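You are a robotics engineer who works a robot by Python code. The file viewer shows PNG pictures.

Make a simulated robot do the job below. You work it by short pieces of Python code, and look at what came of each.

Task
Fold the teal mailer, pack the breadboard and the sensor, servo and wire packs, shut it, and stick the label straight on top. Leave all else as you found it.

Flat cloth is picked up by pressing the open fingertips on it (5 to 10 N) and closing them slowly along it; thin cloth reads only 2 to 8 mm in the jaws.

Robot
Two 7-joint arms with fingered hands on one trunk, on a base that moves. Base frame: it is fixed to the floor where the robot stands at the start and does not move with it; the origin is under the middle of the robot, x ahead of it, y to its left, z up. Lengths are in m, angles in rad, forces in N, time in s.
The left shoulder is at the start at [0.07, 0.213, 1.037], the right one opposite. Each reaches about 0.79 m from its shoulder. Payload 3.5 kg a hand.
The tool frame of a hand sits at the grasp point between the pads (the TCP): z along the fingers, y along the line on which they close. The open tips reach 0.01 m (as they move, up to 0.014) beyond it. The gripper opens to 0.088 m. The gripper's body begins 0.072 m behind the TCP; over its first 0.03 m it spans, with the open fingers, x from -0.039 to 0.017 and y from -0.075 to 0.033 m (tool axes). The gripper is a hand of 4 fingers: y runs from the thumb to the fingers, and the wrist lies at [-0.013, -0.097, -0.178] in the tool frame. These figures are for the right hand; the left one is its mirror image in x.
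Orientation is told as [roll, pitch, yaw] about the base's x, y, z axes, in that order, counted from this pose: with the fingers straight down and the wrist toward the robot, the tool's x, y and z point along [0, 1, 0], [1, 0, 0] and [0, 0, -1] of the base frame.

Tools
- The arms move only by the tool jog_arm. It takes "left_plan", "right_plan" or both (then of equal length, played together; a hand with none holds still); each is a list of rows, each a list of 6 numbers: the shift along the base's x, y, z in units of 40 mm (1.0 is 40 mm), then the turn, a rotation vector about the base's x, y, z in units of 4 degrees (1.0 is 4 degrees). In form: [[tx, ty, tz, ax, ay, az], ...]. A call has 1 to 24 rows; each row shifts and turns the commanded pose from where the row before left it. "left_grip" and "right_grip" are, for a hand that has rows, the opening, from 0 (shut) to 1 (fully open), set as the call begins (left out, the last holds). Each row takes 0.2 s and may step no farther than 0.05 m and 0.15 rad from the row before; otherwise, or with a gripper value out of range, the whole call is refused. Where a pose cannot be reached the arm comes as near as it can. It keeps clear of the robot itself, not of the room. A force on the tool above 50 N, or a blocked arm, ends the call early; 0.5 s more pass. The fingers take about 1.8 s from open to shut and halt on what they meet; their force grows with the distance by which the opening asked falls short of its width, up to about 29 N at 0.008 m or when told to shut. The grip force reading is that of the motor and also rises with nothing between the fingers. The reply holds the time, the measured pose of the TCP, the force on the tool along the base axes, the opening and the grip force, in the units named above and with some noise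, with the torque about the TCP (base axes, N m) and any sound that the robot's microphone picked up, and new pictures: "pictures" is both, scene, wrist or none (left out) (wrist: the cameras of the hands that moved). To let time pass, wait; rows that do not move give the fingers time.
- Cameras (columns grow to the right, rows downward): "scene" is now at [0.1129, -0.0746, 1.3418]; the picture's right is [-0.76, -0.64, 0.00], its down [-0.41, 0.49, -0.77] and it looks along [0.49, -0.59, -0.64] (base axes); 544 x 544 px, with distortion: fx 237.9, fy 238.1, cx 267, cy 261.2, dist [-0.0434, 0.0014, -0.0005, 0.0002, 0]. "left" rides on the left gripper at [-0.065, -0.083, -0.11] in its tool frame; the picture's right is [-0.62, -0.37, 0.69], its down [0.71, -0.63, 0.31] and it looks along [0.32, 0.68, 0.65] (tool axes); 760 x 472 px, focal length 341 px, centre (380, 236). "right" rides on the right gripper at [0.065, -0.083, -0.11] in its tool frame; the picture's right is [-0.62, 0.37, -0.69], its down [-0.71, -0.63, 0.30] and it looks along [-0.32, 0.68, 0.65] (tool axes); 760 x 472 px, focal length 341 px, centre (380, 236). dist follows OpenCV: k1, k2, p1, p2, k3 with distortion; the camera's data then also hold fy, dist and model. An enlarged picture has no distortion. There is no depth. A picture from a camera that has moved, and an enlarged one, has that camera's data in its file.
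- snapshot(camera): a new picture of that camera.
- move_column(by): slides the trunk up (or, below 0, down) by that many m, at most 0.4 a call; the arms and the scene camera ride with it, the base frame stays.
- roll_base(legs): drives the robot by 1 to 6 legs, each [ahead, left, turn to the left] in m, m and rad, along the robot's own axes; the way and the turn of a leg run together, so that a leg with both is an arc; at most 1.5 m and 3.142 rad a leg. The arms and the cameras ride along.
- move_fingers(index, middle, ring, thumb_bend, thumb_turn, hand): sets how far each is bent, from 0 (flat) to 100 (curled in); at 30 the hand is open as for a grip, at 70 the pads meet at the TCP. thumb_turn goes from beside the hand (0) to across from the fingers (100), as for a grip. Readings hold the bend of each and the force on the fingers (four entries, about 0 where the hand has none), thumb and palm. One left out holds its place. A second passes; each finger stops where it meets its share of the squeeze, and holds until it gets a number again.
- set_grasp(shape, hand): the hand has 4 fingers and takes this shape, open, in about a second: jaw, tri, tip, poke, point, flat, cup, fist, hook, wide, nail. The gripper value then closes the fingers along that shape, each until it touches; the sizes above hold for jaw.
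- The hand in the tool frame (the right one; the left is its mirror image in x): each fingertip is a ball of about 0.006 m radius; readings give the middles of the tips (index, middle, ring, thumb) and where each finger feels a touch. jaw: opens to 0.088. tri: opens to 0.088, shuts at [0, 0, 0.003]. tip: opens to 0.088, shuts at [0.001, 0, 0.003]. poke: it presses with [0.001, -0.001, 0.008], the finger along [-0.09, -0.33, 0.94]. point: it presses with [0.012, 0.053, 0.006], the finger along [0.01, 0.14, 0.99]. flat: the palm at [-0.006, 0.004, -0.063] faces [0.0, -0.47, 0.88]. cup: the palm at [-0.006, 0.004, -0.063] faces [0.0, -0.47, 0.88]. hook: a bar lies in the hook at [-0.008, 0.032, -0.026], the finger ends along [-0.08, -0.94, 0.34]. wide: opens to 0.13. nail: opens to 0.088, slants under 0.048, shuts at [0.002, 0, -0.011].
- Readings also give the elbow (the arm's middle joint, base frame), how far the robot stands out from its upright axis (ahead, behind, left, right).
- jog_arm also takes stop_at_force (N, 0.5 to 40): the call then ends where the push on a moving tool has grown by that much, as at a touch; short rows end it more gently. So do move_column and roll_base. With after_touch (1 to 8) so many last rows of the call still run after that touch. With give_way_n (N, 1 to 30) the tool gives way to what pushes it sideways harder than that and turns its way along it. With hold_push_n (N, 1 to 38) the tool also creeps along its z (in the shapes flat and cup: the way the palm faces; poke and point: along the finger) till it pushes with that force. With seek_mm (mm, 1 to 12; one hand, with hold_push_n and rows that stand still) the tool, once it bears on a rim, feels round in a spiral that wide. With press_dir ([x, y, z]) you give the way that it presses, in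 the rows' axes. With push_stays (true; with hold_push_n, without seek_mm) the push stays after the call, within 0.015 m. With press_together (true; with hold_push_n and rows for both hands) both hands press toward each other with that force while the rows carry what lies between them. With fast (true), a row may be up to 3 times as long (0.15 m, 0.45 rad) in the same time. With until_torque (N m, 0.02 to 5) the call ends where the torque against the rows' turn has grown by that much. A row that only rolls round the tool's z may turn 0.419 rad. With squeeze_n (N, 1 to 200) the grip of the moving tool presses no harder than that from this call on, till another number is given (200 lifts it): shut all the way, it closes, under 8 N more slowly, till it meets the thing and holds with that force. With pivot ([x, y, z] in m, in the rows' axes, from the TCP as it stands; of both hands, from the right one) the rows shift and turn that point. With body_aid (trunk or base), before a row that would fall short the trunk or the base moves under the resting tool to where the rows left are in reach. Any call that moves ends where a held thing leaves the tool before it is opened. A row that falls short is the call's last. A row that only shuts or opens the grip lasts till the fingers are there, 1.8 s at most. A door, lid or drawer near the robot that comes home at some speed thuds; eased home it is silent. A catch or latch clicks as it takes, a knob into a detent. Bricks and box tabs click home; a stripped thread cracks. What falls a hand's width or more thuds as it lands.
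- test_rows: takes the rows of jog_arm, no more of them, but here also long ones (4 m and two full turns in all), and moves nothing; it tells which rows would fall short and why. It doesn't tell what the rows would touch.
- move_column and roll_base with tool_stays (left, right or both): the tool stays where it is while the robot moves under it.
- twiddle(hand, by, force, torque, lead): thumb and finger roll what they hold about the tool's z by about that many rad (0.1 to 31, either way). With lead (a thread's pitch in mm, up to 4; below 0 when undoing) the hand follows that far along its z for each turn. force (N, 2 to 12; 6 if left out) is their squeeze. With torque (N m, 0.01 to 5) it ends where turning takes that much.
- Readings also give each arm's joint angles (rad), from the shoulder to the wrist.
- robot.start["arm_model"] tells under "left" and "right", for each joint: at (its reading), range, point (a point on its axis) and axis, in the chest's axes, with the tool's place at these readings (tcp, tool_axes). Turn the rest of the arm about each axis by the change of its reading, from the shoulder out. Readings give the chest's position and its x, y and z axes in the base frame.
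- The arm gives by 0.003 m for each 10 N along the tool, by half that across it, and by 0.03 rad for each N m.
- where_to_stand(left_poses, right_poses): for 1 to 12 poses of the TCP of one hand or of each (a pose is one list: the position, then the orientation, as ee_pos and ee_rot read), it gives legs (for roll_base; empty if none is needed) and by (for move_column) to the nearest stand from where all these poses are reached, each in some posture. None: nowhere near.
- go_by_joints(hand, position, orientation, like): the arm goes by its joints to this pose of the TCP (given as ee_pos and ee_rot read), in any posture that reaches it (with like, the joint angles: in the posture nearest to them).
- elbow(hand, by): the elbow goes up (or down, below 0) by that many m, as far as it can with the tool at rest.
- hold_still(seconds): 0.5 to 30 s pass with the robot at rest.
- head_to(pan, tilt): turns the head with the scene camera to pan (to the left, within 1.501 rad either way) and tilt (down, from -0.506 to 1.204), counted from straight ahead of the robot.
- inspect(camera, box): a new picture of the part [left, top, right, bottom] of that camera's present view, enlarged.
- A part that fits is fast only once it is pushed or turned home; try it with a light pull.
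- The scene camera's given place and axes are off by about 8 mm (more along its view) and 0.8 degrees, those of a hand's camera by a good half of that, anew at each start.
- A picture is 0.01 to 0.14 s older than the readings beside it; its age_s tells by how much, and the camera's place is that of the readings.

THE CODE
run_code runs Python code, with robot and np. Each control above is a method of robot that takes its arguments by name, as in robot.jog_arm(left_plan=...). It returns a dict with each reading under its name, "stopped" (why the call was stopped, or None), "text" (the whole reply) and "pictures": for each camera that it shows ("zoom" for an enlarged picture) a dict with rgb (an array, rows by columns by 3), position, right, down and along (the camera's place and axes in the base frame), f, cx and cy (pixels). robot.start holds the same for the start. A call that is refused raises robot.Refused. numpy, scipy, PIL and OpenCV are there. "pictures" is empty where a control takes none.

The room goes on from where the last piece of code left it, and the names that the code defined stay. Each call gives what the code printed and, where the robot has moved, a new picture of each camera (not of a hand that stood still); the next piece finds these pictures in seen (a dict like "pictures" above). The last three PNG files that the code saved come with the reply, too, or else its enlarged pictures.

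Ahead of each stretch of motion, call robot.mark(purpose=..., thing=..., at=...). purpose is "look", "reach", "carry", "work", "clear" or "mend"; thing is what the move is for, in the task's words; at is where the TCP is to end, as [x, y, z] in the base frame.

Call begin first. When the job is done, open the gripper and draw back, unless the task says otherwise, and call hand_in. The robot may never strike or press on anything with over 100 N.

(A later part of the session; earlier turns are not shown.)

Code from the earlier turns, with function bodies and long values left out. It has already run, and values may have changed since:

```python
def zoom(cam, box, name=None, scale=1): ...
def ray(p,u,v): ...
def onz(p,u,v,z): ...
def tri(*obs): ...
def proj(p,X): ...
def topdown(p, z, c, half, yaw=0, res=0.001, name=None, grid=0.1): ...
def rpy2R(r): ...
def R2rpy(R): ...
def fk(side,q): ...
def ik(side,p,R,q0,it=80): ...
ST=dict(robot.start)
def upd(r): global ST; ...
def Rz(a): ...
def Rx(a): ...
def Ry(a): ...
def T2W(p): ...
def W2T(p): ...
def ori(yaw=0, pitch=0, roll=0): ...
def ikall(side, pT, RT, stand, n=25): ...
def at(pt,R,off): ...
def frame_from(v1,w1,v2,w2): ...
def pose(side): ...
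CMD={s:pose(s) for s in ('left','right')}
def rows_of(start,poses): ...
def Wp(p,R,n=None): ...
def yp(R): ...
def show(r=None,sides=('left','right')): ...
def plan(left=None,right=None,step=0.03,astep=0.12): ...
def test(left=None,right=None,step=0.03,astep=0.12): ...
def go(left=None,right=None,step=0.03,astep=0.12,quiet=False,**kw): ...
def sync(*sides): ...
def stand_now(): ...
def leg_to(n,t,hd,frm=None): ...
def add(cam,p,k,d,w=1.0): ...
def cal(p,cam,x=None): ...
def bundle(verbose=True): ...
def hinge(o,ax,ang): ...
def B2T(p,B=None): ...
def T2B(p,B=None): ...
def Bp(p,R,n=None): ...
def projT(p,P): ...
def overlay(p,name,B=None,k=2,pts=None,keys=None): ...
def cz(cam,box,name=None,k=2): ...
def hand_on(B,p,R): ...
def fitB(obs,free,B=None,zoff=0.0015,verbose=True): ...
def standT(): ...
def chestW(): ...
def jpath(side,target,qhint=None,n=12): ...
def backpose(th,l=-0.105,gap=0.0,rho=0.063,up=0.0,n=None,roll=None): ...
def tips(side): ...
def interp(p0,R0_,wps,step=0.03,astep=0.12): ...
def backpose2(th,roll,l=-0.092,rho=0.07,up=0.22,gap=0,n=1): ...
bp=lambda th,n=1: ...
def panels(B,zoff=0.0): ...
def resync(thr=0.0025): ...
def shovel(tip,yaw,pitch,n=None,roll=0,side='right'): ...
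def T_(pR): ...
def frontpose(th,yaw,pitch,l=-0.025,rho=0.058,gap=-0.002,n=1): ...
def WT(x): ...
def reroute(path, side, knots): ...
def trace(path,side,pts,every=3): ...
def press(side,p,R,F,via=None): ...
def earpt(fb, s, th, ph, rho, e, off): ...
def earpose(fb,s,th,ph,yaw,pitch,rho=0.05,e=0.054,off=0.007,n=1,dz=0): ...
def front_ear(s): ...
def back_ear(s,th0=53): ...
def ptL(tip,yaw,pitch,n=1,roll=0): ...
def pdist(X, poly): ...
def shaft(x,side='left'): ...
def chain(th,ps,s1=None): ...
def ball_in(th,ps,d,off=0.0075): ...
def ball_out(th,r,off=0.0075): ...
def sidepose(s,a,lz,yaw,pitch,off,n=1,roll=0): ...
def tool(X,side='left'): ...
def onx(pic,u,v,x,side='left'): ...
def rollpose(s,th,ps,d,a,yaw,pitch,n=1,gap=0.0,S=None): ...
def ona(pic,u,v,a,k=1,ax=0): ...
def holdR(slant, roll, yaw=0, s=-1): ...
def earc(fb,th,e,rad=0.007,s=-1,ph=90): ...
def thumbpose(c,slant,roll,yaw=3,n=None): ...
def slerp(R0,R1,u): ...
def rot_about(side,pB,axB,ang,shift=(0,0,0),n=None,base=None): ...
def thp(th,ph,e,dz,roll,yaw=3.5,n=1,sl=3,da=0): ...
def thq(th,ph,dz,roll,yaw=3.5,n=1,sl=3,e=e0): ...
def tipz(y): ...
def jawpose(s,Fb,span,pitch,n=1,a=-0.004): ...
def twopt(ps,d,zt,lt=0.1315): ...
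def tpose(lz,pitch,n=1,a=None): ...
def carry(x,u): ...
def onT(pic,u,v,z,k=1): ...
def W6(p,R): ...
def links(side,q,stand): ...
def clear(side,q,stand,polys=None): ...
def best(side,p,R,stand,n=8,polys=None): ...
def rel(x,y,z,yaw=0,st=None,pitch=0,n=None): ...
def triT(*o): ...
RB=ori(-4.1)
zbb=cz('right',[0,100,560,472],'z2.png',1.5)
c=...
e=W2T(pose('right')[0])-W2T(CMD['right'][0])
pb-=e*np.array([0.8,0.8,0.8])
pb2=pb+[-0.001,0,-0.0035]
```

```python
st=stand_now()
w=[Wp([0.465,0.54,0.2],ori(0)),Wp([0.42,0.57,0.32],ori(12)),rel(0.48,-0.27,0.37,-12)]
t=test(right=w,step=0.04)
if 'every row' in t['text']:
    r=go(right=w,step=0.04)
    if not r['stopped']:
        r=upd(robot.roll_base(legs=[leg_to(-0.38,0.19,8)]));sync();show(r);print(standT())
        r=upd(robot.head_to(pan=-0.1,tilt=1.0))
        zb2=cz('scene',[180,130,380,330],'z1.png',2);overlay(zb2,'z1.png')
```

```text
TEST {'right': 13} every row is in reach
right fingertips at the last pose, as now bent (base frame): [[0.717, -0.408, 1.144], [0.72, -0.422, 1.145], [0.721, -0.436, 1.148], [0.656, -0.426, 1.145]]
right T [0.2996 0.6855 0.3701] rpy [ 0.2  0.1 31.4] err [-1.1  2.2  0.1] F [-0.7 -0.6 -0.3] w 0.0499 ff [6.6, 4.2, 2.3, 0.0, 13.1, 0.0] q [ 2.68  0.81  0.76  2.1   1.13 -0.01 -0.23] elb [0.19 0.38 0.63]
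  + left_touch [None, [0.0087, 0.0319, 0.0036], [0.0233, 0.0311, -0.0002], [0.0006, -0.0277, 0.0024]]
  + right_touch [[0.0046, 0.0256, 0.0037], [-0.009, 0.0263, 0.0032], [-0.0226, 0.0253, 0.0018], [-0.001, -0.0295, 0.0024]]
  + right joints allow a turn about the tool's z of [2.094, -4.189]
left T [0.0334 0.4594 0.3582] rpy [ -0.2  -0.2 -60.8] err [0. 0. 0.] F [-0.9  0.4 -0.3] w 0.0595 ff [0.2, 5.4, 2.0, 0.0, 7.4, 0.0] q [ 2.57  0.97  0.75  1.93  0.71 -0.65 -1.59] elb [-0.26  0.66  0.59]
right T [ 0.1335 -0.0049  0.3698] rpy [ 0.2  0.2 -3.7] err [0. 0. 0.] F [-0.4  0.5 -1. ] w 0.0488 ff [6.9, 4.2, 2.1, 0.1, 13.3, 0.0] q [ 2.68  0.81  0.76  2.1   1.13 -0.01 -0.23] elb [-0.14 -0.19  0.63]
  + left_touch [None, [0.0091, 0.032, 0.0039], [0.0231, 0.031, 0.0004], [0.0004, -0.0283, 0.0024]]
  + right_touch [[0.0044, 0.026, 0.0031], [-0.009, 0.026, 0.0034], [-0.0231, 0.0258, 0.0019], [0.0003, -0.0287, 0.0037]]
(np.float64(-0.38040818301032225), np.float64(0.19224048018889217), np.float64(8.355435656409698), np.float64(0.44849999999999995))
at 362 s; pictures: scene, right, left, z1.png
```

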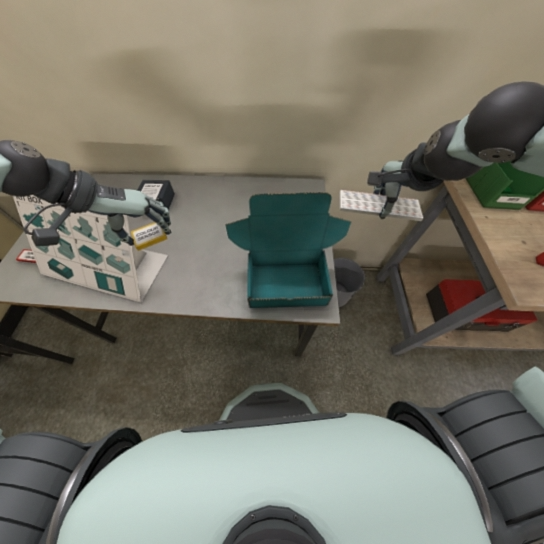

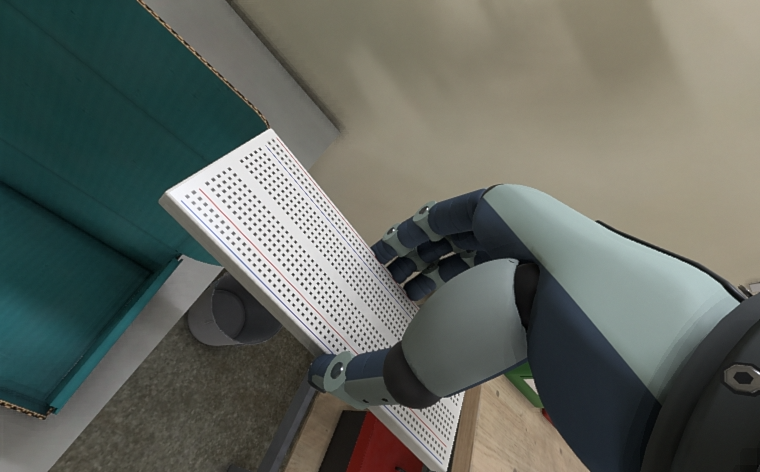

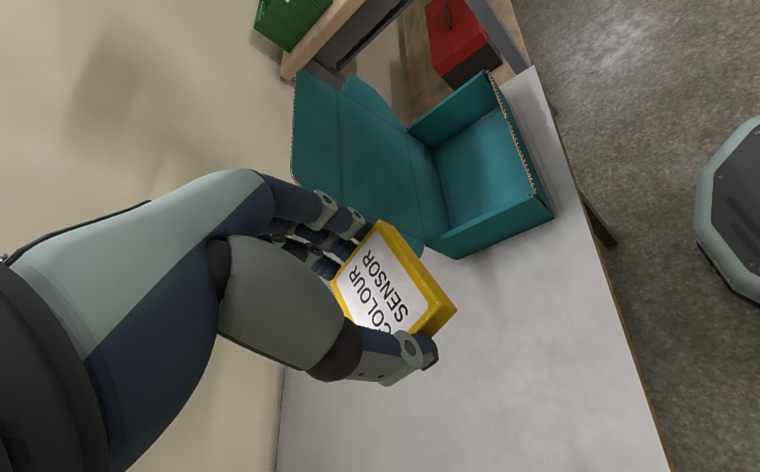

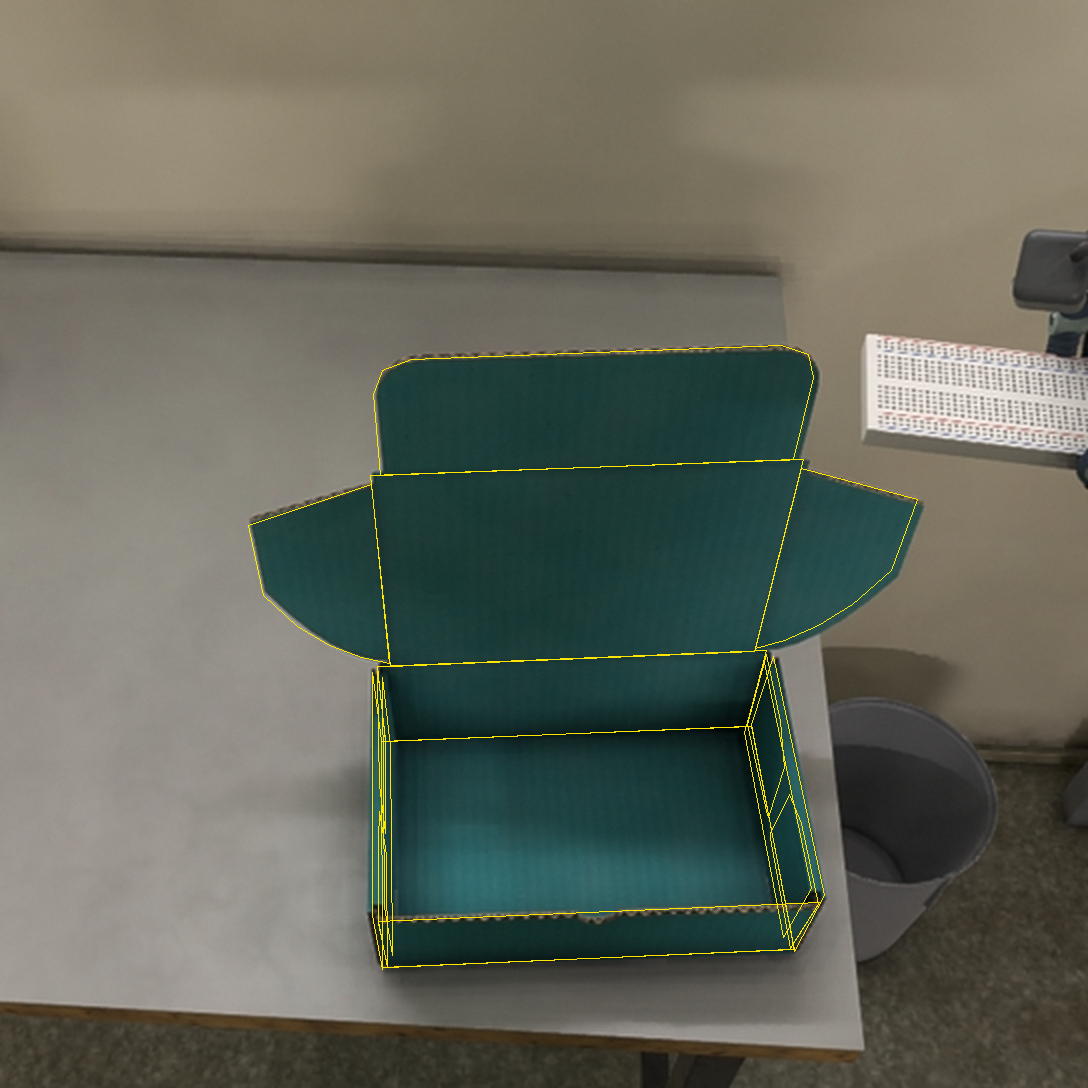

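```python
R0b=ori(0)
w=[Bp([0.0,-0.02,0.22],R0b),Bp([0.012,0.003,0.10],R0b),Bp([0.016,0.003,0.035],R0b),Bp([0.016,0.003,0.022],R0b,2)]
t=test(right=w,step=0.04)
if 'every row' in t['text']:
    r=go(right=w,step=0.04)
    if not r['stopped']:
        r=go(right=[Bp([0.016,0.003,0.008],R0b,5)],stop_at_force=2.5)
        print(T2B(W2T(pose('right')[0])))
```

```text
TEST {'right': 14} every row is in reach
right fingertips at the last pose, as now bent (base frame): [[0.394, -0.848, 0.798], [0.391, -0.862, 0.799], [0.387, -0.873, 0.802], [0.333, -0.838, 0.798]]
right T [0.1409 0.173  0.0225] rpy [0.3 0.1 6.1] err [0.3 1.4 0.5] F [-0.  -0.2 -0.9] w 0.0485 ff [6.9, 4.7, 2.1, 0.0, 13.5, 0.0] q [ 1.66  0.14  0.65  1.64  0.61  0.62 -0.08] elb [0.02 0.01 0.45]
  + left_touch [None, [0.0088, 0.0316, 0.0033], [0.0238, 0.0313, -0.0005], [0.0002, -0.027, 0.0028]]
  + right_touch [[0.0039, 0.0257, 0.0035], [-0.0086, 0.0263, 0.0039], [-0.0226, 0.0253, 0.001], [0.0003, -0.0293, 0.0027]]
  + right joints allow a turn about the tool's z of [1.222, -2.443]
STOPPED: stopped in row 5 (right hand): the force on the tool changed by as much as was asked; the commanded pose now lies on the row's line, as far along as the tool got
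right T [0.141  0.173  0.0132] rpy [0.3 0.  5.9] err [0.4 1.3 5.2] F [ 0.5 -0.6 -0.3] w 0.0482 ff [7.1, 4.6, 2.1, 0.0, 13.5, 0.0] q [ 1.63  0.14  0.64  1.62  0.59  0.62 -0.08] elb [0.01 0.02 0.44]
  + left_touch [[-0.0046, 0.0335, 0.0009], [0.0102, 0.0321, 0.0029], [0.023, 0.0305, 0.0003], [0.0008, -0.0282, 0.0031]]
  + right_touch [[0.0038, 0.026, 0.0043], [-0.0084, 0.0253, 0.0029], [-0.0233, 0.0248, 0.0008], [0.0, -0.0293, 0.0029]]
  + right joints allow a turn about the tool's z of [1.222, -2.443]
  + stopped in row 5 (right hand) the force on the tool changed by as much as was asked; the commanded pose now lies on the row's line, as far along as the tool got
[0.0165 0.0043 0.0132]
at 367 s; pictures: scene, right
```

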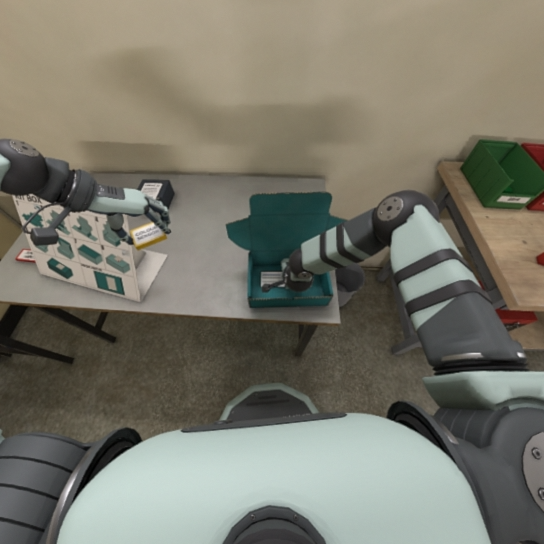

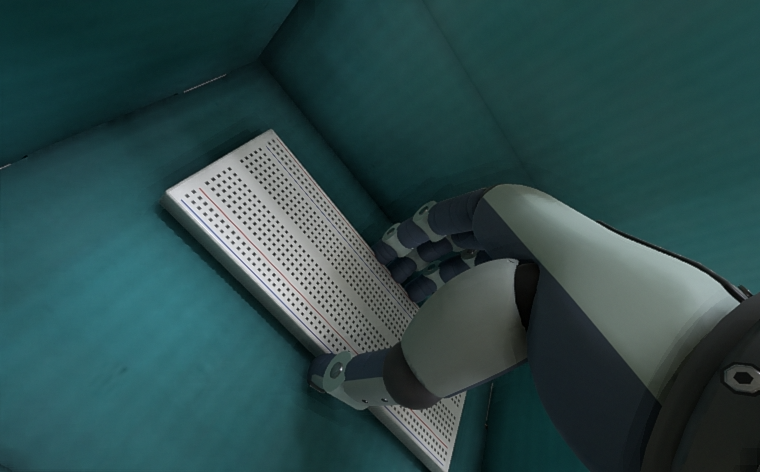

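```python
robot.mark(purpose='clear',thing='breadboard',at=list(map(float,rel(0.45,-0.27,0.36)[0])))
pB=T2B(W2T(pose('right')[0]))
r=go(right=[Bp(pB+[0,0,0.0005],R0b,1)],right_grip=0.72)
r=go(right=[Bp(pB+[-0.001,0,0.03],R0b,2),Bp(pB+[-0.012,0,0.12],R0b)],quiet=True)
RLs=ori(-90)
wl=[Bp([-0.06,0.14,0.24],ori(-82)),Bp([-0.047,0.05,0.12],RLs),Bp([-0.047,0.05,0.04],RLs),Bp([-0.047,0.05,0.024],RLs,2)]
wr=[rel(0.46,-0.2,0.25,-8),rel(0.46,-0.27,0.36,-15)]
t=test(left=wl,right=wr,step=0.04)
if 'every row' in t['text']:
    robot.mark(purpose='carry',thing='sensor pack',at=list(map(float,wl[-1][0])))
    r=go(left=wl,right=wr,step=0.04)
```

```text
right T [0.1408 0.1726 0.0134] rpy [-0.3 -0.1  5.9] err [-0.2 -0.4 -0.3] F [ 0.  -0.6 -1.1] w 0.0526 ff [0.3, 0.3, 0.1, 0.0, 0.8, 0.0] q [ 1.63  0.13  0.64  1.61  0.6   0.62 -0.08] elb [0.02 0.01 0.44]
  + left_touch [[-0.0054, 0.0329, 0.0007], [0.0109, 0.0326, 0.0031], [0.022, 0.0313, 0.0003], [0.0006, -0.0281, 0.0029]]
  + right_touch [[0.0055, 0.0267, 0.0025], None, None, [-0.0007, -0.0299, 0.0031]]
  + right joints allow a turn about the tool's z of [1.222, -2.443]
TEST {'left': 13, 'right': 13} every row is in reach
left fingertips at the last pose, as now bent (base frame): [[0.299, -0.819, 0.798], [0.313, -0.82, 0.801], [0.327, -0.824, 0.804], [0.322, -0.753, 0.801]]
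right fingertips at the last pose, as now bent (base frame): [[0.313, -1.018, 1.136], [0.306, -1.03, 1.137], [0.301, -1.043, 1.14], [0.242, -0.989, 1.137]]
left T [0.0717 0.2113 0.0257] rpy [  0.   -0.3 -84.2] err [-1.3 -0.5  1.7] F [ 0.7 -0.5 -0.6] w 0.0619 ff [1.7, 5.2, 1.2, 0.1, 8.1, 0.0] q [ 1.53  0.13  0.78  1.38  0.14 -0.26 -1.77] elb [-0.06  0.47  0.42]
right T [ 0.1118 -0.0084  0.3582] rpy [-0.1 -0.1 -6.7] err [-0.9 -0.5 -1.8] F [-1.   0.3 -1. ] w 0.0644 ff [0.0, 0.0, 0.0, 0.0, 0.1, 0.1] q [ 2.74  0.79  0.7   2.22  1.13  0.01 -0.09] elb [-0.15 -0.19  0.64]
  + left_touch [[-0.0053, 0.0323, 0.0012], [0.0092, 0.0309, 0.0031], [0.0234, 0.0303, 0.0004], [0.0001, -0.0284, 0.0032]]
  + left joints allow a turn about the tool's z of [1.222, -2.269]
  + right joints allow a turn about the tool's z of [2.269, -4.014]
at 373 s; pictures: scene, right, left
```

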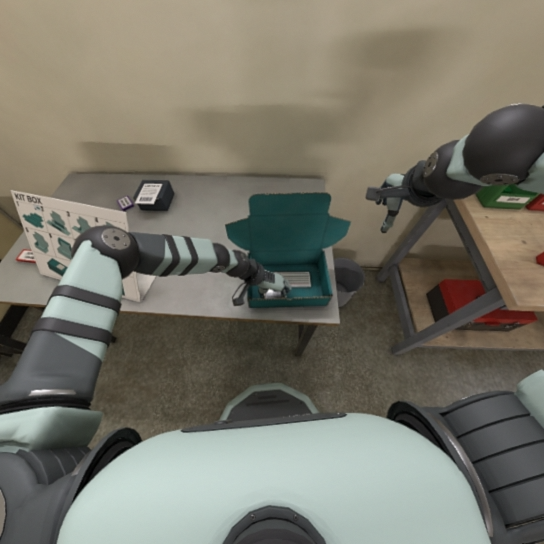

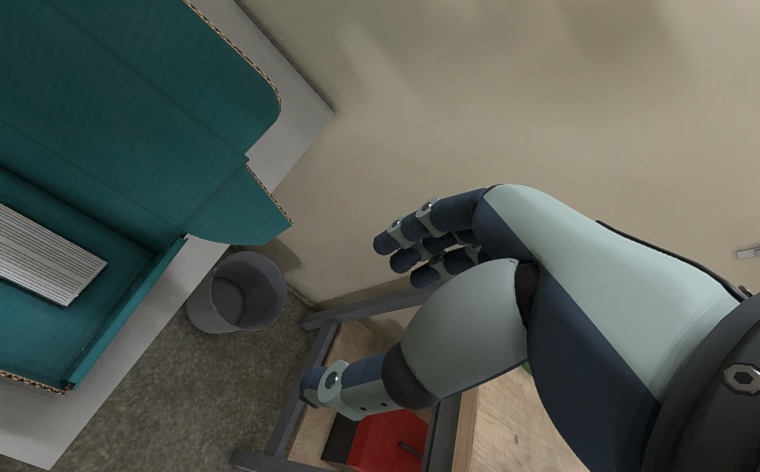

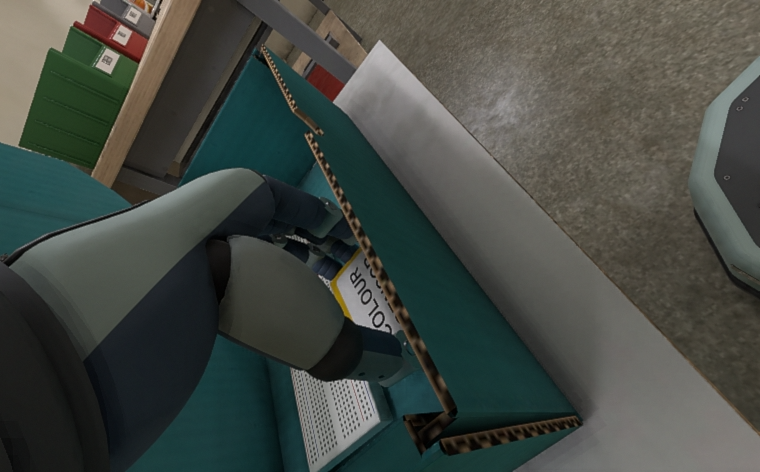

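```python
r=go(left=[Bp([-0.046,0.05,0.009],RLs,5)],stop_at_force=2.5)
pB=T2B(W2T(pose('left')[0]));print(pB)
if r['stopped'] and pB[2]<0.02:
    wl=rel(0.45,0.25,0.36,0)
    robot.mark(purpose='clear',thing='sensor pack',at=list(map(float,wl[0])))
    go(left=[Bp(pB+[0,0,0.0005],RLs,3)],left_grip=0.82)
    go(left=[Bp(pB+[0,0,0.03],RLs,2),Bp(pB+[0,0,0.12],RLs),Bp([-0.06,0.14,0.25],ori(-60)),wl],step=0.04,astep=0.14)
    zb2=cz('scene',[230,220,350,340],'z1.png',2)
```

```text
STOPPED: stopped in row 5 (left hand): the force on the tool changed by as much as was asked; the commanded pose now lies on the row's line, as far along as the tool got
left T [0.072  0.212  0.0158] rpy [  0.   -0.3 -84.2] err [-2.   0.1  6.8] F [0.5 0.4 0.4] w 0.0619 ff [1.9, 5.6, 1.1, 0.1, 8.4, 0.0] q [ 1.5   0.12  0.77  1.34  0.13 -0.27 -1.78] elb [-0.05  0.47  0.41]
  + left_touch [[-0.0043, 0.0322, 0.0001], [0.0088, 0.0312, 0.0023], [0.0233, 0.0298, 0.0012], [-0.0007, -0.0278, 0.0029]]
  + left joints allow a turn about the tool's z of [1.222, -1.92]
  + stopped in row 5 (left hand) the force on the tool changed by as much as was asked; the commanded pose now lies on the row's line, as far along as the tool got
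[-0.048   0.0503  0.0158]
left T [0.0707 0.2129 0.0156] rpy [ -0.1   0.3 -84.2] err [-1.3  0.9 -0.7] F [ 0.4 -0.1 -0.3] w 0.0691 ff [0.1, 0.0, 0.1, 0.1, 0.0, 0.1] q [ 1.51  0.12  0.77  1.35  0.14 -0.27 -1.77] elb [-0.06  0.47  0.41]
  + left joints allow a turn about the tool's z of [1.222, -1.92]
left T [0.0258 0.5061 0.3574] rpy [-0.3  0.3  8.2] err [-1.5  1.  -2.6] F [-0.6 -1.   0.3] w 0.074 ff [0.1, 0.0, 0.1, 0.1, 0.0, 0.0] q [ 2.72  0.94  0.78  2.24  1.1  -0.01 -0.38] elb [-0.28  0.65  0.61]
  + left joints allow a turn about the tool's z of [3.665, -2.443]
at 380 s; pictures: scene, left, z1.png
```

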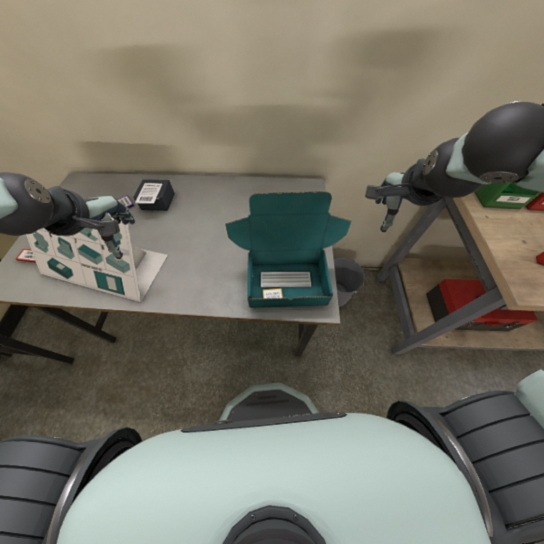

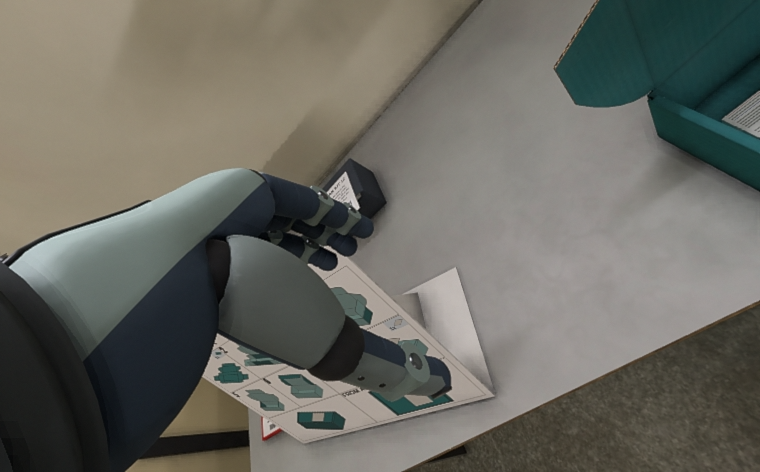

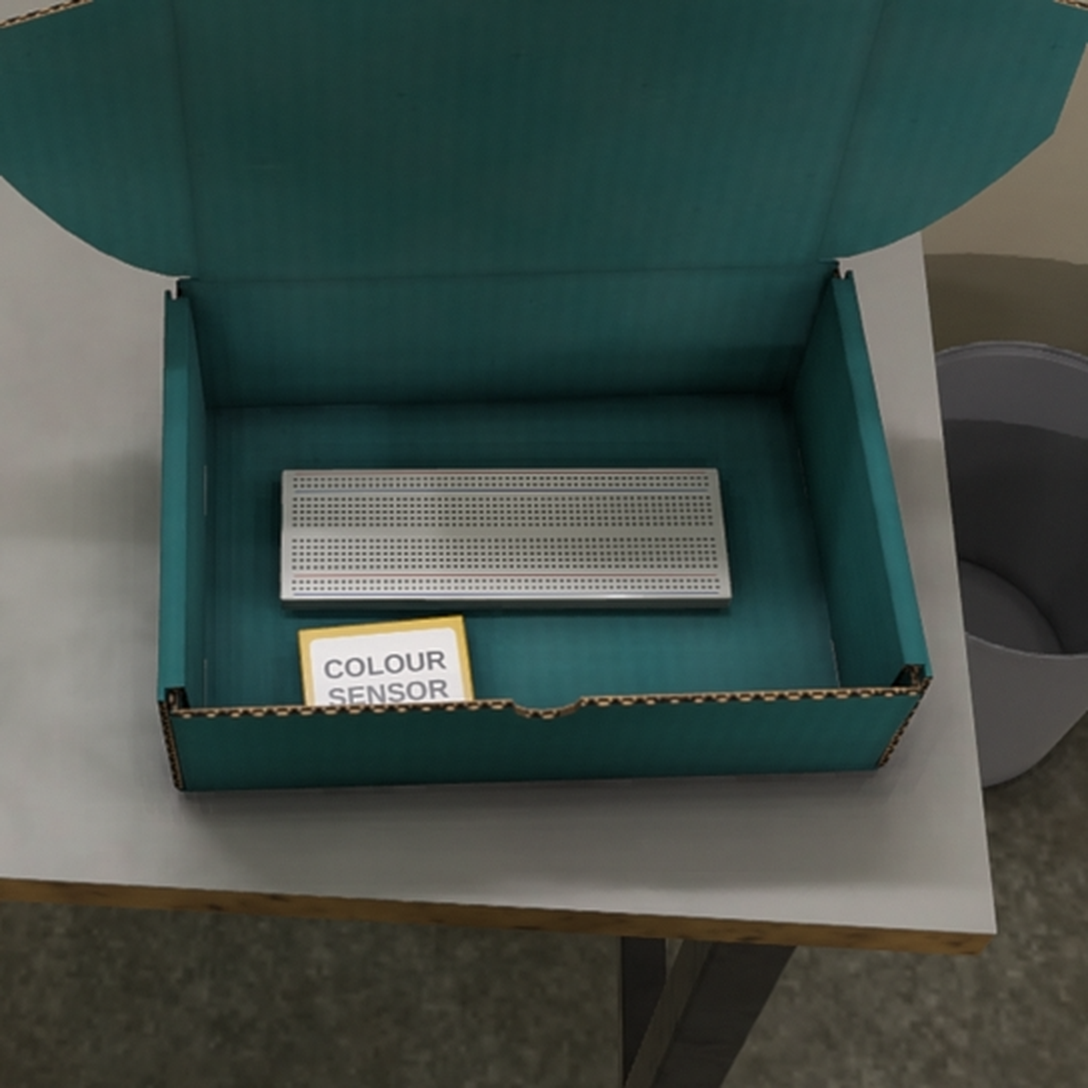

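```python
RV=ori(42);pv=at([0.478,0.8674,0],RV,[-0.006,0.0,0])
robot.mark(purpose='reach',thing='servo pack',at=list(map(float,T2W(pv+[0,0,0.011]))))
r=upd(robot.roll_base(legs=[leg_to(-0.255,0.68,64)]));sync();show(r);print(standT())
w=[Wp([0.38,0.89,0.345],ori(45)),Wp(pv+[-0.015,0,0.28],RV),Wp(pv+[0,0,0.12],RV)]
t=test(right=w+[Wp(pv+[0,0,0.011],RV)],step=0.04)
if 'every row' in t['text'] and not r['stopped']:
    go(right=w,step=0.04,right_grip=1.0)
    print(clear('right',ST['right_joint angles'],standT()))
    zv=cz('right',[130,200,430,450],'z2.png',1.5)
```

```text
left T [-0.2737  1.1905  0.3576] rpy [ 0.1  0.4 62.7] err [0. 0. 0.] F [ 0.5  0.3 -0.6] w 0.074 ff [0.0, 0.0, 0.0, 0.1, 0.0, 0.0] q [ 2.73  0.93  0.78  2.24  1.1  -0.01 -0.38] elb [-0.57  1.03  0.61]
right T [0.1928 0.9627 0.3587] rpy [-0.2 -0.2 47.8] err [0. 0. 0.] F [-0.8  0.4  0.5] w 0.0644 ff [0.0, 0.1, 0.1, 0.0, 0.0, 0.1] q [ 2.74  0.78  0.7   2.21  1.13  0.01 -0.1 ] elb [0.19 0.64 0.64]
(np.float64(-0.25368523848817787), np.float64(0.6787322841605906), np.float64(62.786426193837904), np.float64(0.4470999999999999))
TEST {'right': 17} every row is in reach
right fingertips at the last pose, as now bent (base frame): [[0.948, -0.282, 0.787], [0.952, -0.295, 0.788], [0.959, -0.308, 0.791], [0.879, -0.316, 0.788]]
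right T [0.4755 0.8709 0.1197] rpy [ 0.3  0.3 42.3] err [ 1.5 -1.  -0.3] F [-0.7  0.2 -0.2] w 0.0821 ff [0.1, 0.0, 0.1, 0.0, 0.0, 0.0] q [ 2.02  1.22  0.48  1.34  0.39  0.04 -1.01] elb [0.26 0.62 0.47]
  + right joints allow a turn about the tool's z of [1.396, -1.047]
0.12819454005021427
at 387 s; pictures: scene, right, left, z2.png
```

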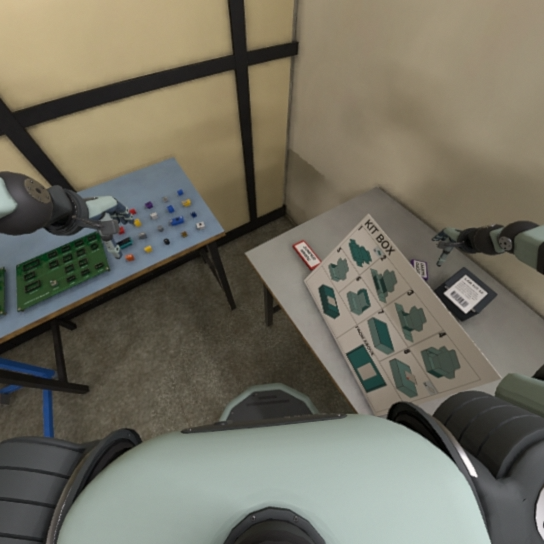

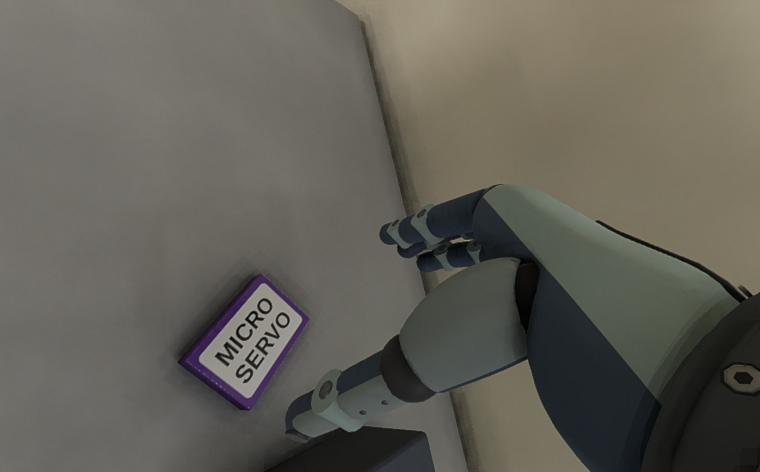

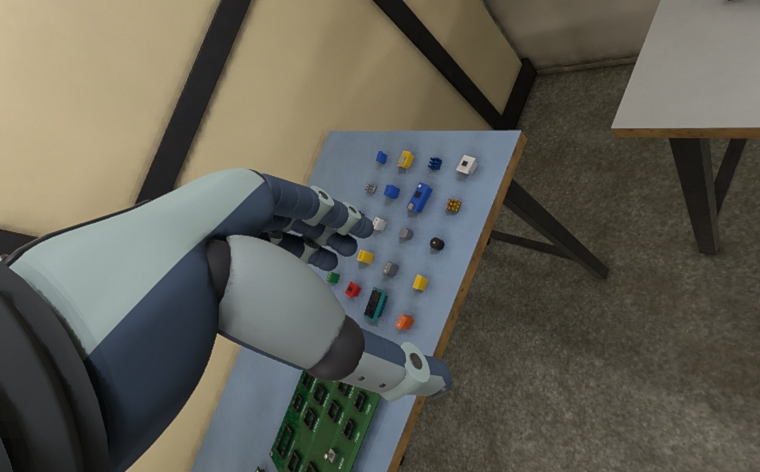

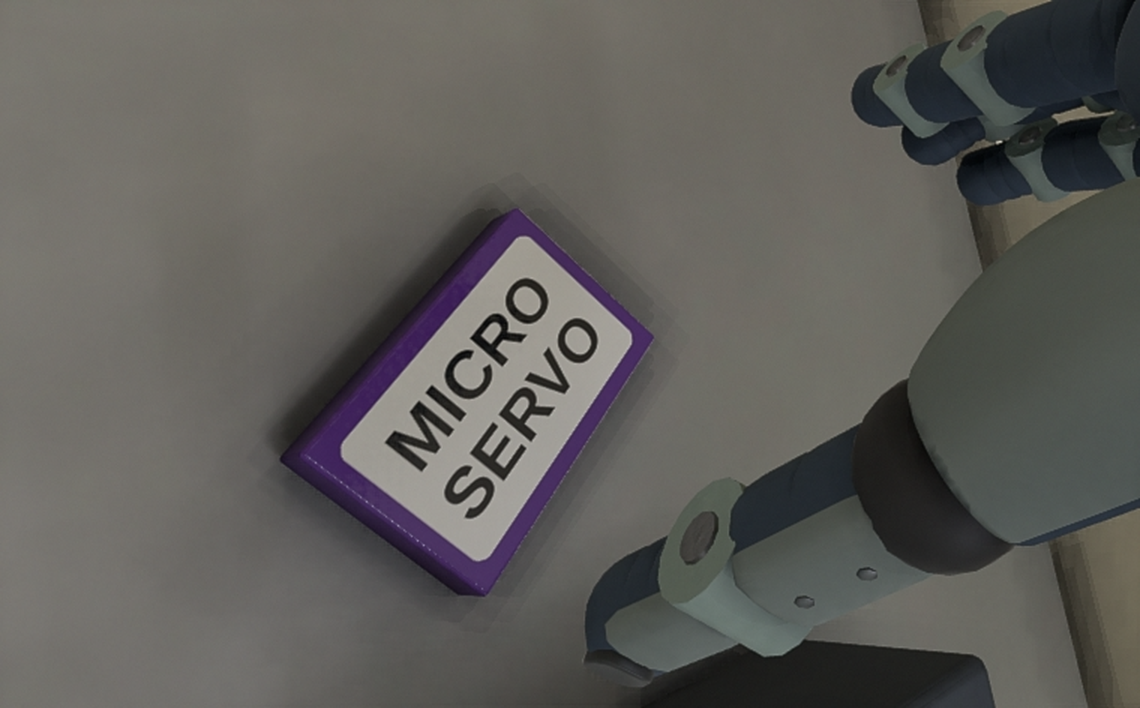

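```python
print(ST['right_fingertips'])
print('bottom',onT(zv,280,459,0.001,1.5),onT(zv,459,594,0.001,1.5))
for z in (0.012,0.015,0.018):
    C=np.array([onT(zv,u,v,z,1.5) for u,v in ((305,456),(517,208),(655,336),(485,596))]);print(z,np.round(C,4).tolist(),C.mean(0),np.linalg.norm(C[1]-C[0]),np.linalg.norm(C[2]-C[1]),np.degrees(np.arctan2(*(C[1]+C[2]-C[0]-C[3])[[1,0]])))
print('disp corner',onT(zv,983,657,0.07,1.5))
```

```text
[[0.0052, 0.0459, 0.0027], [-0.0091, 0.0506, 0.0028], [-0.0236, 0.0512, -0.0004], [0.0001, -0.0503, 0.0012]]
bottom [0.4349 0.8608 0.001 ] [0.4678 0.8239 0.001 ]
0.012 [[0.4363, 0.8604, 0.012], [0.4877, 0.9075, 0.012], [0.5213, 0.8706, 0.012], [0.4686, 0.8235, 0.012]] [0.4785 0.8655 0.012 ] 0.06968421509379205 0.049919423439880026 42.126800594807015
0.015 [[0.4355, 0.8604, 0.015], [0.4861, 0.9069, 0.015], [0.5193, 0.8705, 0.015], [0.4673, 0.824, 0.015]] [0.4771 0.8654 0.015 ] 0.06874346287680153 0.04924550025356377 42.126800594807065
0.018 [[0.4346, 0.8604, 0.018], [0.4846, 0.9062, 0.018], [0.5173, 0.8704, 0.018], [0.466, 0.8246, 0.018]] [0.4756 0.8654 0.018 ] 0.06780271065981093 0.048571577067247435 42.12680059480705
disp corner [0.5562 0.7828 0.07  ]
at 387 s; pictures: none, as the robot has not moved
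```

```python
RV=ori(42.0);pv=at([0.4785,0.8655,0],RV,[-0.006,-0.001,0]);pv+=np.array([-0.001,0.001,0])
r=go(right=[Wp(pv+[0,0,0.055],RV),Wp(pv+[0,0,0.03],RV,2)],right_grip=1.0)
print(tool(T2W([0.4785,0.8655,0.012]),'right'),ST['right_fingertips'])
x=tool(T2W([0.4785,0.8655,0.012]),'right')
if not r['stopped'] and abs(x[1]+0.001)<0.003:
    r=go(right=[Wp(pv+[0,0,0.0108],RV,4)],stop_at_force=3)
    if W2T(pose('right')[0])[2]<0.015:
        r=go(right=[CMD['right']+(3,)],right_grip=0.0,squeeze_n=10);print(ST['right_fingertips'],ST['right_finger_force'])
```

```text
right T [0.4757 0.8732 0.0311] rpy [ 0.3  0.2 42.3] err [1.4 1.5 1.1] F [ 0.  -0.3  0.1] w 0.0821 ff [0.0, 0.0, 0.0, 0.0, 0.1, 0.1] q [ 1.6   1.06  0.52  1.13  0.09  0.02 -0.85] elb [0.26 0.66 0.42]
  + right joints allow a turn about the tool's z of [1.222, -0.698]
[-0.0077 -0.003   0.0191] [[0.0052, 0.0459, 0.0027], [-0.0091, 0.0506, 0.0028], [-0.0236, 0.0512, -0.0004], [0.0001, -0.0503, 0.0012]]
right T [0.4758 0.8731 0.0119] rpy [ 0.3  0.2 42.3] err [1.6 1.5 1.1] F [-0.   0.7 -0.3] w 0.0821 ff [0.1, 0.1, 0.0, 0.0, 0.0, 0.1] q [ 1.52  1.03  0.54  1.07  0.04  0.01 -0.82] elb [0.26 0.67 0.41]
  + right joints allow a turn about the tool's z of [1.222, -0.698]
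right T [0.4755 0.8731 0.0115] rpy [ 0.3  0.3 42.3] err [1.2 1.5 0.7] F [ 0.1  0.7 -0.7] w 0.0698 ff [2.7, 3.5, 1.9, 0.0, 8.3, 0.0] q [ 1.52  1.03  0.54  1.07  0.04  0.01 -0.82] elb [0.26 0.67 0.41]
  + left_mean force [0.12, -0.07, 0.2]
  + right_mean force [-0.2, -0.26, 0.23]
  + right_touch [[0.006, 0.0365, -0.0034], [-0.0089, 0.0364, 0.0027], [-0.0232, 0.0351, 0.0], [0.0003, -0.034, 0.0033]]
  + right joints allow a turn about the tool's z of [1.222, -0.698]
[[0.0041, 0.0419, 0.0047], [-0.0093, 0.0384, 0.0028], [-0.0234, 0.0387, 0.0003], [0.001, -0.0387, 0.0037]] 9.8
at 391 s; pictures: scene, right
```

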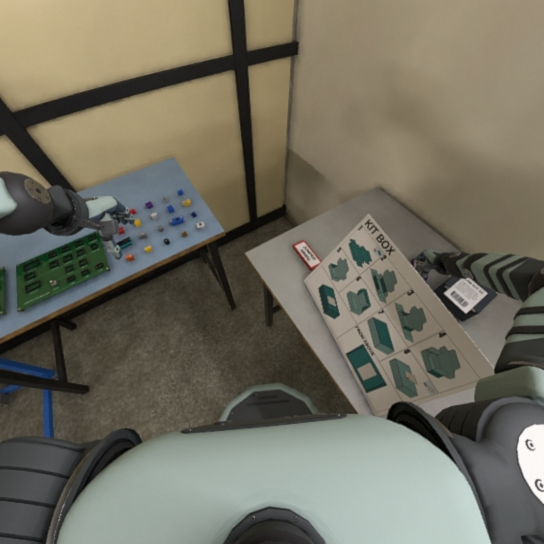

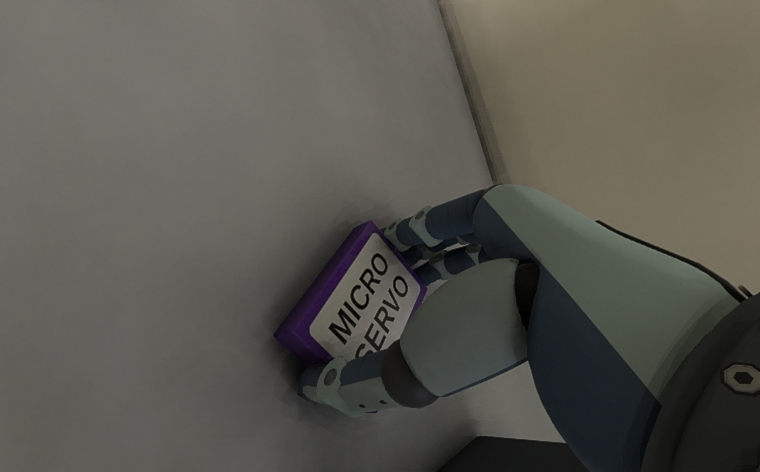

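```python
robot.mark(purpose='carry',thing='servo pack',at=list(map(float,T2W(B2T([-0.047,-0.045,0.015])))))
w=[Wp(pv+[0,0,0.04],RV,2),Wp(pv+[-0.005,0,0.16],RV),Wp(pv+[-0.03,0.005,0.29],ori(55)),Wp([0.37,0.92,0.355],ori(75)),rel(0.5,-0.27,0.36,35)]
t=test(right=w,step=0.04)
if 'every row' in t['text']:
    r=go(right=w,step=0.04)
    if not r['stopped']:
        RW=ori(-3);pw=at([0.1868,1.1276,0],RW,[0.004,0,0])
        robot.mark(purpose='reach',thing='wire pack',at=list(map(float,T2W(pw+[0,0,0.011]))))
        r=upd(robot.roll_base(legs=[leg_to(-0.33,0.86,12)]));sync();show(r);print(standT())
        w=[Wp(pw+[-0.03,0.03,0.24],ori(0)),Wp(pw+[-0.005,0.005,0.10],RW)]
        t=test(left=w+[Wp(pw+[0,0,0.011],RW)],step=0.04)
        if 'every row' in t['text'] and not r['stopped']:
            go(left=w,step=0.04,left_grip=0.9)
            print(clear('left',ST['left_joint angles'],standT()))
            zw=cz('left',[330,100,700,472],'z2.png',1.5)
```

```text
TEST {'right': 18} every row is in reach
right fingertips at the last pose, as now bent (base frame): [[0.716, -0.053, 1.135], [0.729, -0.059, 1.137], [0.743, -0.062, 1.14], [0.704, -0.132, 1.137]]
right T [0.2142 0.9974 0.3593] rpy [ 0.5  0.  97.9] err [-0.4  0.5 -0.7] F [-1.  -0.6 -1. ] w 0.0699 ff [4.3, 3.3, 1.7, 0.0, 9.1, 0.1] q [ 2.55  1.03  0.78  1.85  0.86 -0.35 -1.26] elb [0.23 0.63 0.58]
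  + right_touch [[0.0051, 0.034, -0.0016], [-0.0091, 0.0343, 0.0033], [-0.023, 0.0326, 0.0021], [-0.0001, -0.0347, 0.0031]]
  + right joints allow a turn about the tool's z of [2.793, -3.316]
left T [0.0527 1.2022 0.3584] rpy [ 0.1  0.3 12.4] err [0. 0. 0.] F [-0.1 -0.1 -0.3] w 0.074 ff [0.0, 0.0, 0.0, 0.1, 0.1, 0.1] q [ 2.72  0.94  0.78  2.25  1.1  -0.01 -0.37] elb [-0.26  1.33  0.61]
right T [0.2142 0.7015 0.3593] rpy [ 0.5 -0.1 47.5] err [0. 0. 0.] F [-0.6 -0.4  0.4] w 0.0698 ff [2.9, 3.7, 1.9, 0.1, 8.6, 0.1] q [ 2.55  1.03  0.78  1.85  0.86 -0.35 -1.26] elb [-0.06  0.45  0.58]
  + right_touch [[0.0052, 0.035, -0.0025], [-0.0087, 0.0343, 0.0027], [-0.0225, 0.0343, -0.0001], [-0.0011, -0.0348, 0.0038]]
(np.float64(-0.33067816554830787), np.float64(0.8608368123379907), np.float64(11.965069765733885), np.float64(0.44760000000000005))
TEST {'left': 12} every row is in reach
left fingertips at the last pose, as now bent (base frame): [[0.765, 0.014, 0.786], [0.771, 0.028, 0.787], [0.777, 0.04, 0.79], [0.69, 0.051, 0.787]]
left T [0.1814 1.1288 0.097 ] rpy [ 0.   0.2 -3.2] err [-0.2  0.2 -3. ] F [-0.8  0.1 -0.7] w 0.08 ff [0.0, 0.1, 0.0, 0.0, 0.0, 0.0] q [ 1.82  0.51  0.7   1.69  0.39  0.36 -0.75] elb [-0.08  1.26  0.49]
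  + right_touch [[0.0058, 0.0349, -0.0035], [-0.0084, 0.0336, 0.0028], [-0.0229, 0.0347, -0.0004], [0.0011, -0.0355, 0.0025]]
  + left joints allow a turn about the tool's z of [2.094, -1.745]
0.058825271232608174
at 401 s; pictures: scene, right, left, z2.png
```

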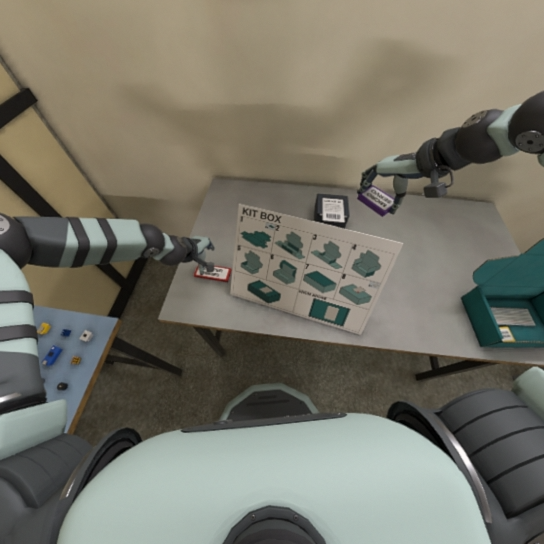

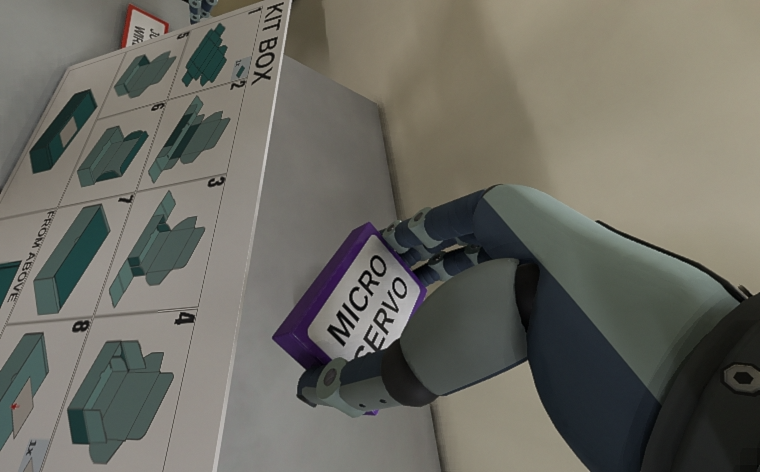

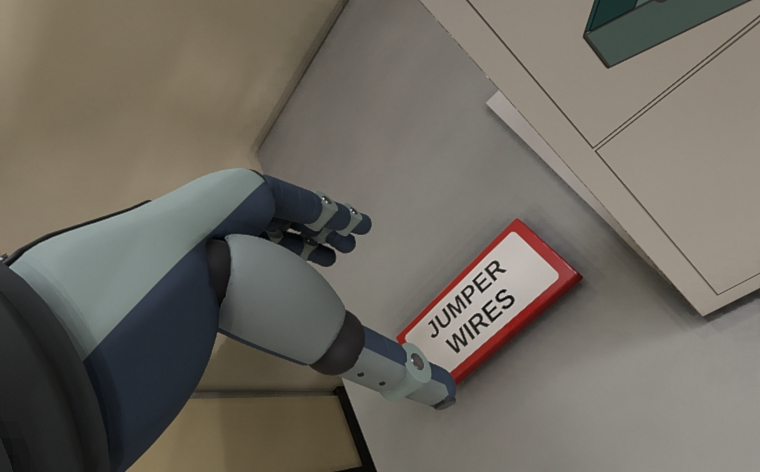

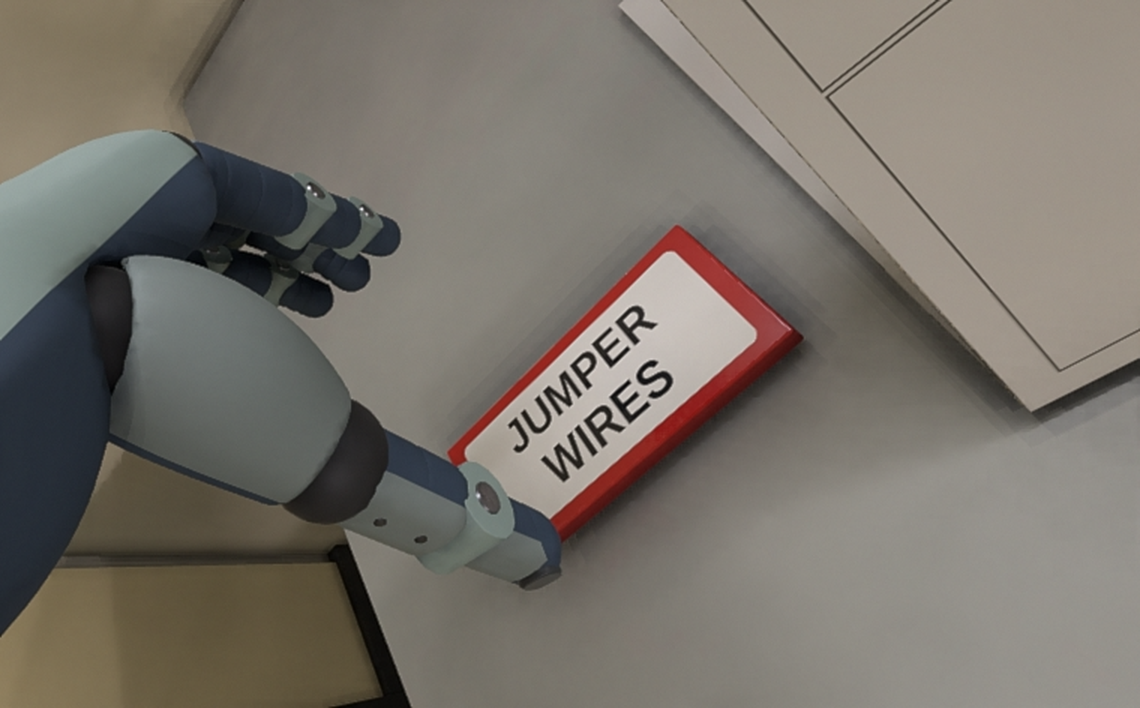

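```python
print('bottom',onT(zw,804,339,0.001,1.5))
C=np.array([onT(zw,u,v,0.010,1.5) for u,v in ((792,329),(678,225),(447,453))]);c=(C[0]+C[2])/2;print(np.round(C,4),c,np.linalg.norm(C[1]-C[0]),np.linalg.norm(C[2]-C[1]),np.degrees(np.arctan2(*(C[2]-C[1])[[1,0]]))-90)
if np.linalg.norm(c[:2]-[0.1868,1.1276])<0.008:
    RW=ori(-2.6);pw=at(c,RW,[0.004,0.001,0]);pw[2]=0
    go(left=[Wp(pw+[0,0,0.05],RW),Wp(pw+[0,0,0.025],RW,2)],left_grip=0.8,quiet=True)
    r=go(left=[Wp(pw+[0,0,0.0105],RW,3)],stop_at_force=2.5)
    print(tool(T2W(c),'left'))
```

```text
bottom [0.1603 1.0713 0.001 ]
[[0.1614 1.0711 0.01  ]
 [0.2101 1.0684 0.01  ]
 [0.2164 1.1887 0.01  ]] [0.1889 1.1299 0.01  ] 0.04879996916157779 0.120517342021672 -3.020730397526279
STOPPED: stopped in row 3 (left hand): the force on the tool changed by as much as was asked; the commanded pose now lies on the row's line, as far along as the tool got
left T [0.1866 1.1271 0.0124] rpy [ 0.2  0.2 -2.6] err [-1.1  1.1  1.9] F [-0.4 -0.7 -0.8] w 0.0716 ff [0.0, 0.0, 0.0, 0.0, 0.0, 0.0] q [ 1.57  0.42  0.68  1.46  0.23  0.38 -0.82] elb [-0.06  1.24  0.43]
  + right_touch [[0.0053, 0.0345, -0.0036], [-0.009, 0.0339, 0.0025], [-0.0228, 0.034, -0.0001], [0.0003, -0.035, 0.0031]]
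  + left joints allow a turn about the tool's z of [1.571, -1.396]
  + stopped in row 3 (left hand) the force on the tool changed by as much as was asked; the commanded pose now lies on the row's line, as far along as the tool got
[0.0029 0.0021 0.0024]
at 404 s; pictures: scene, left
```

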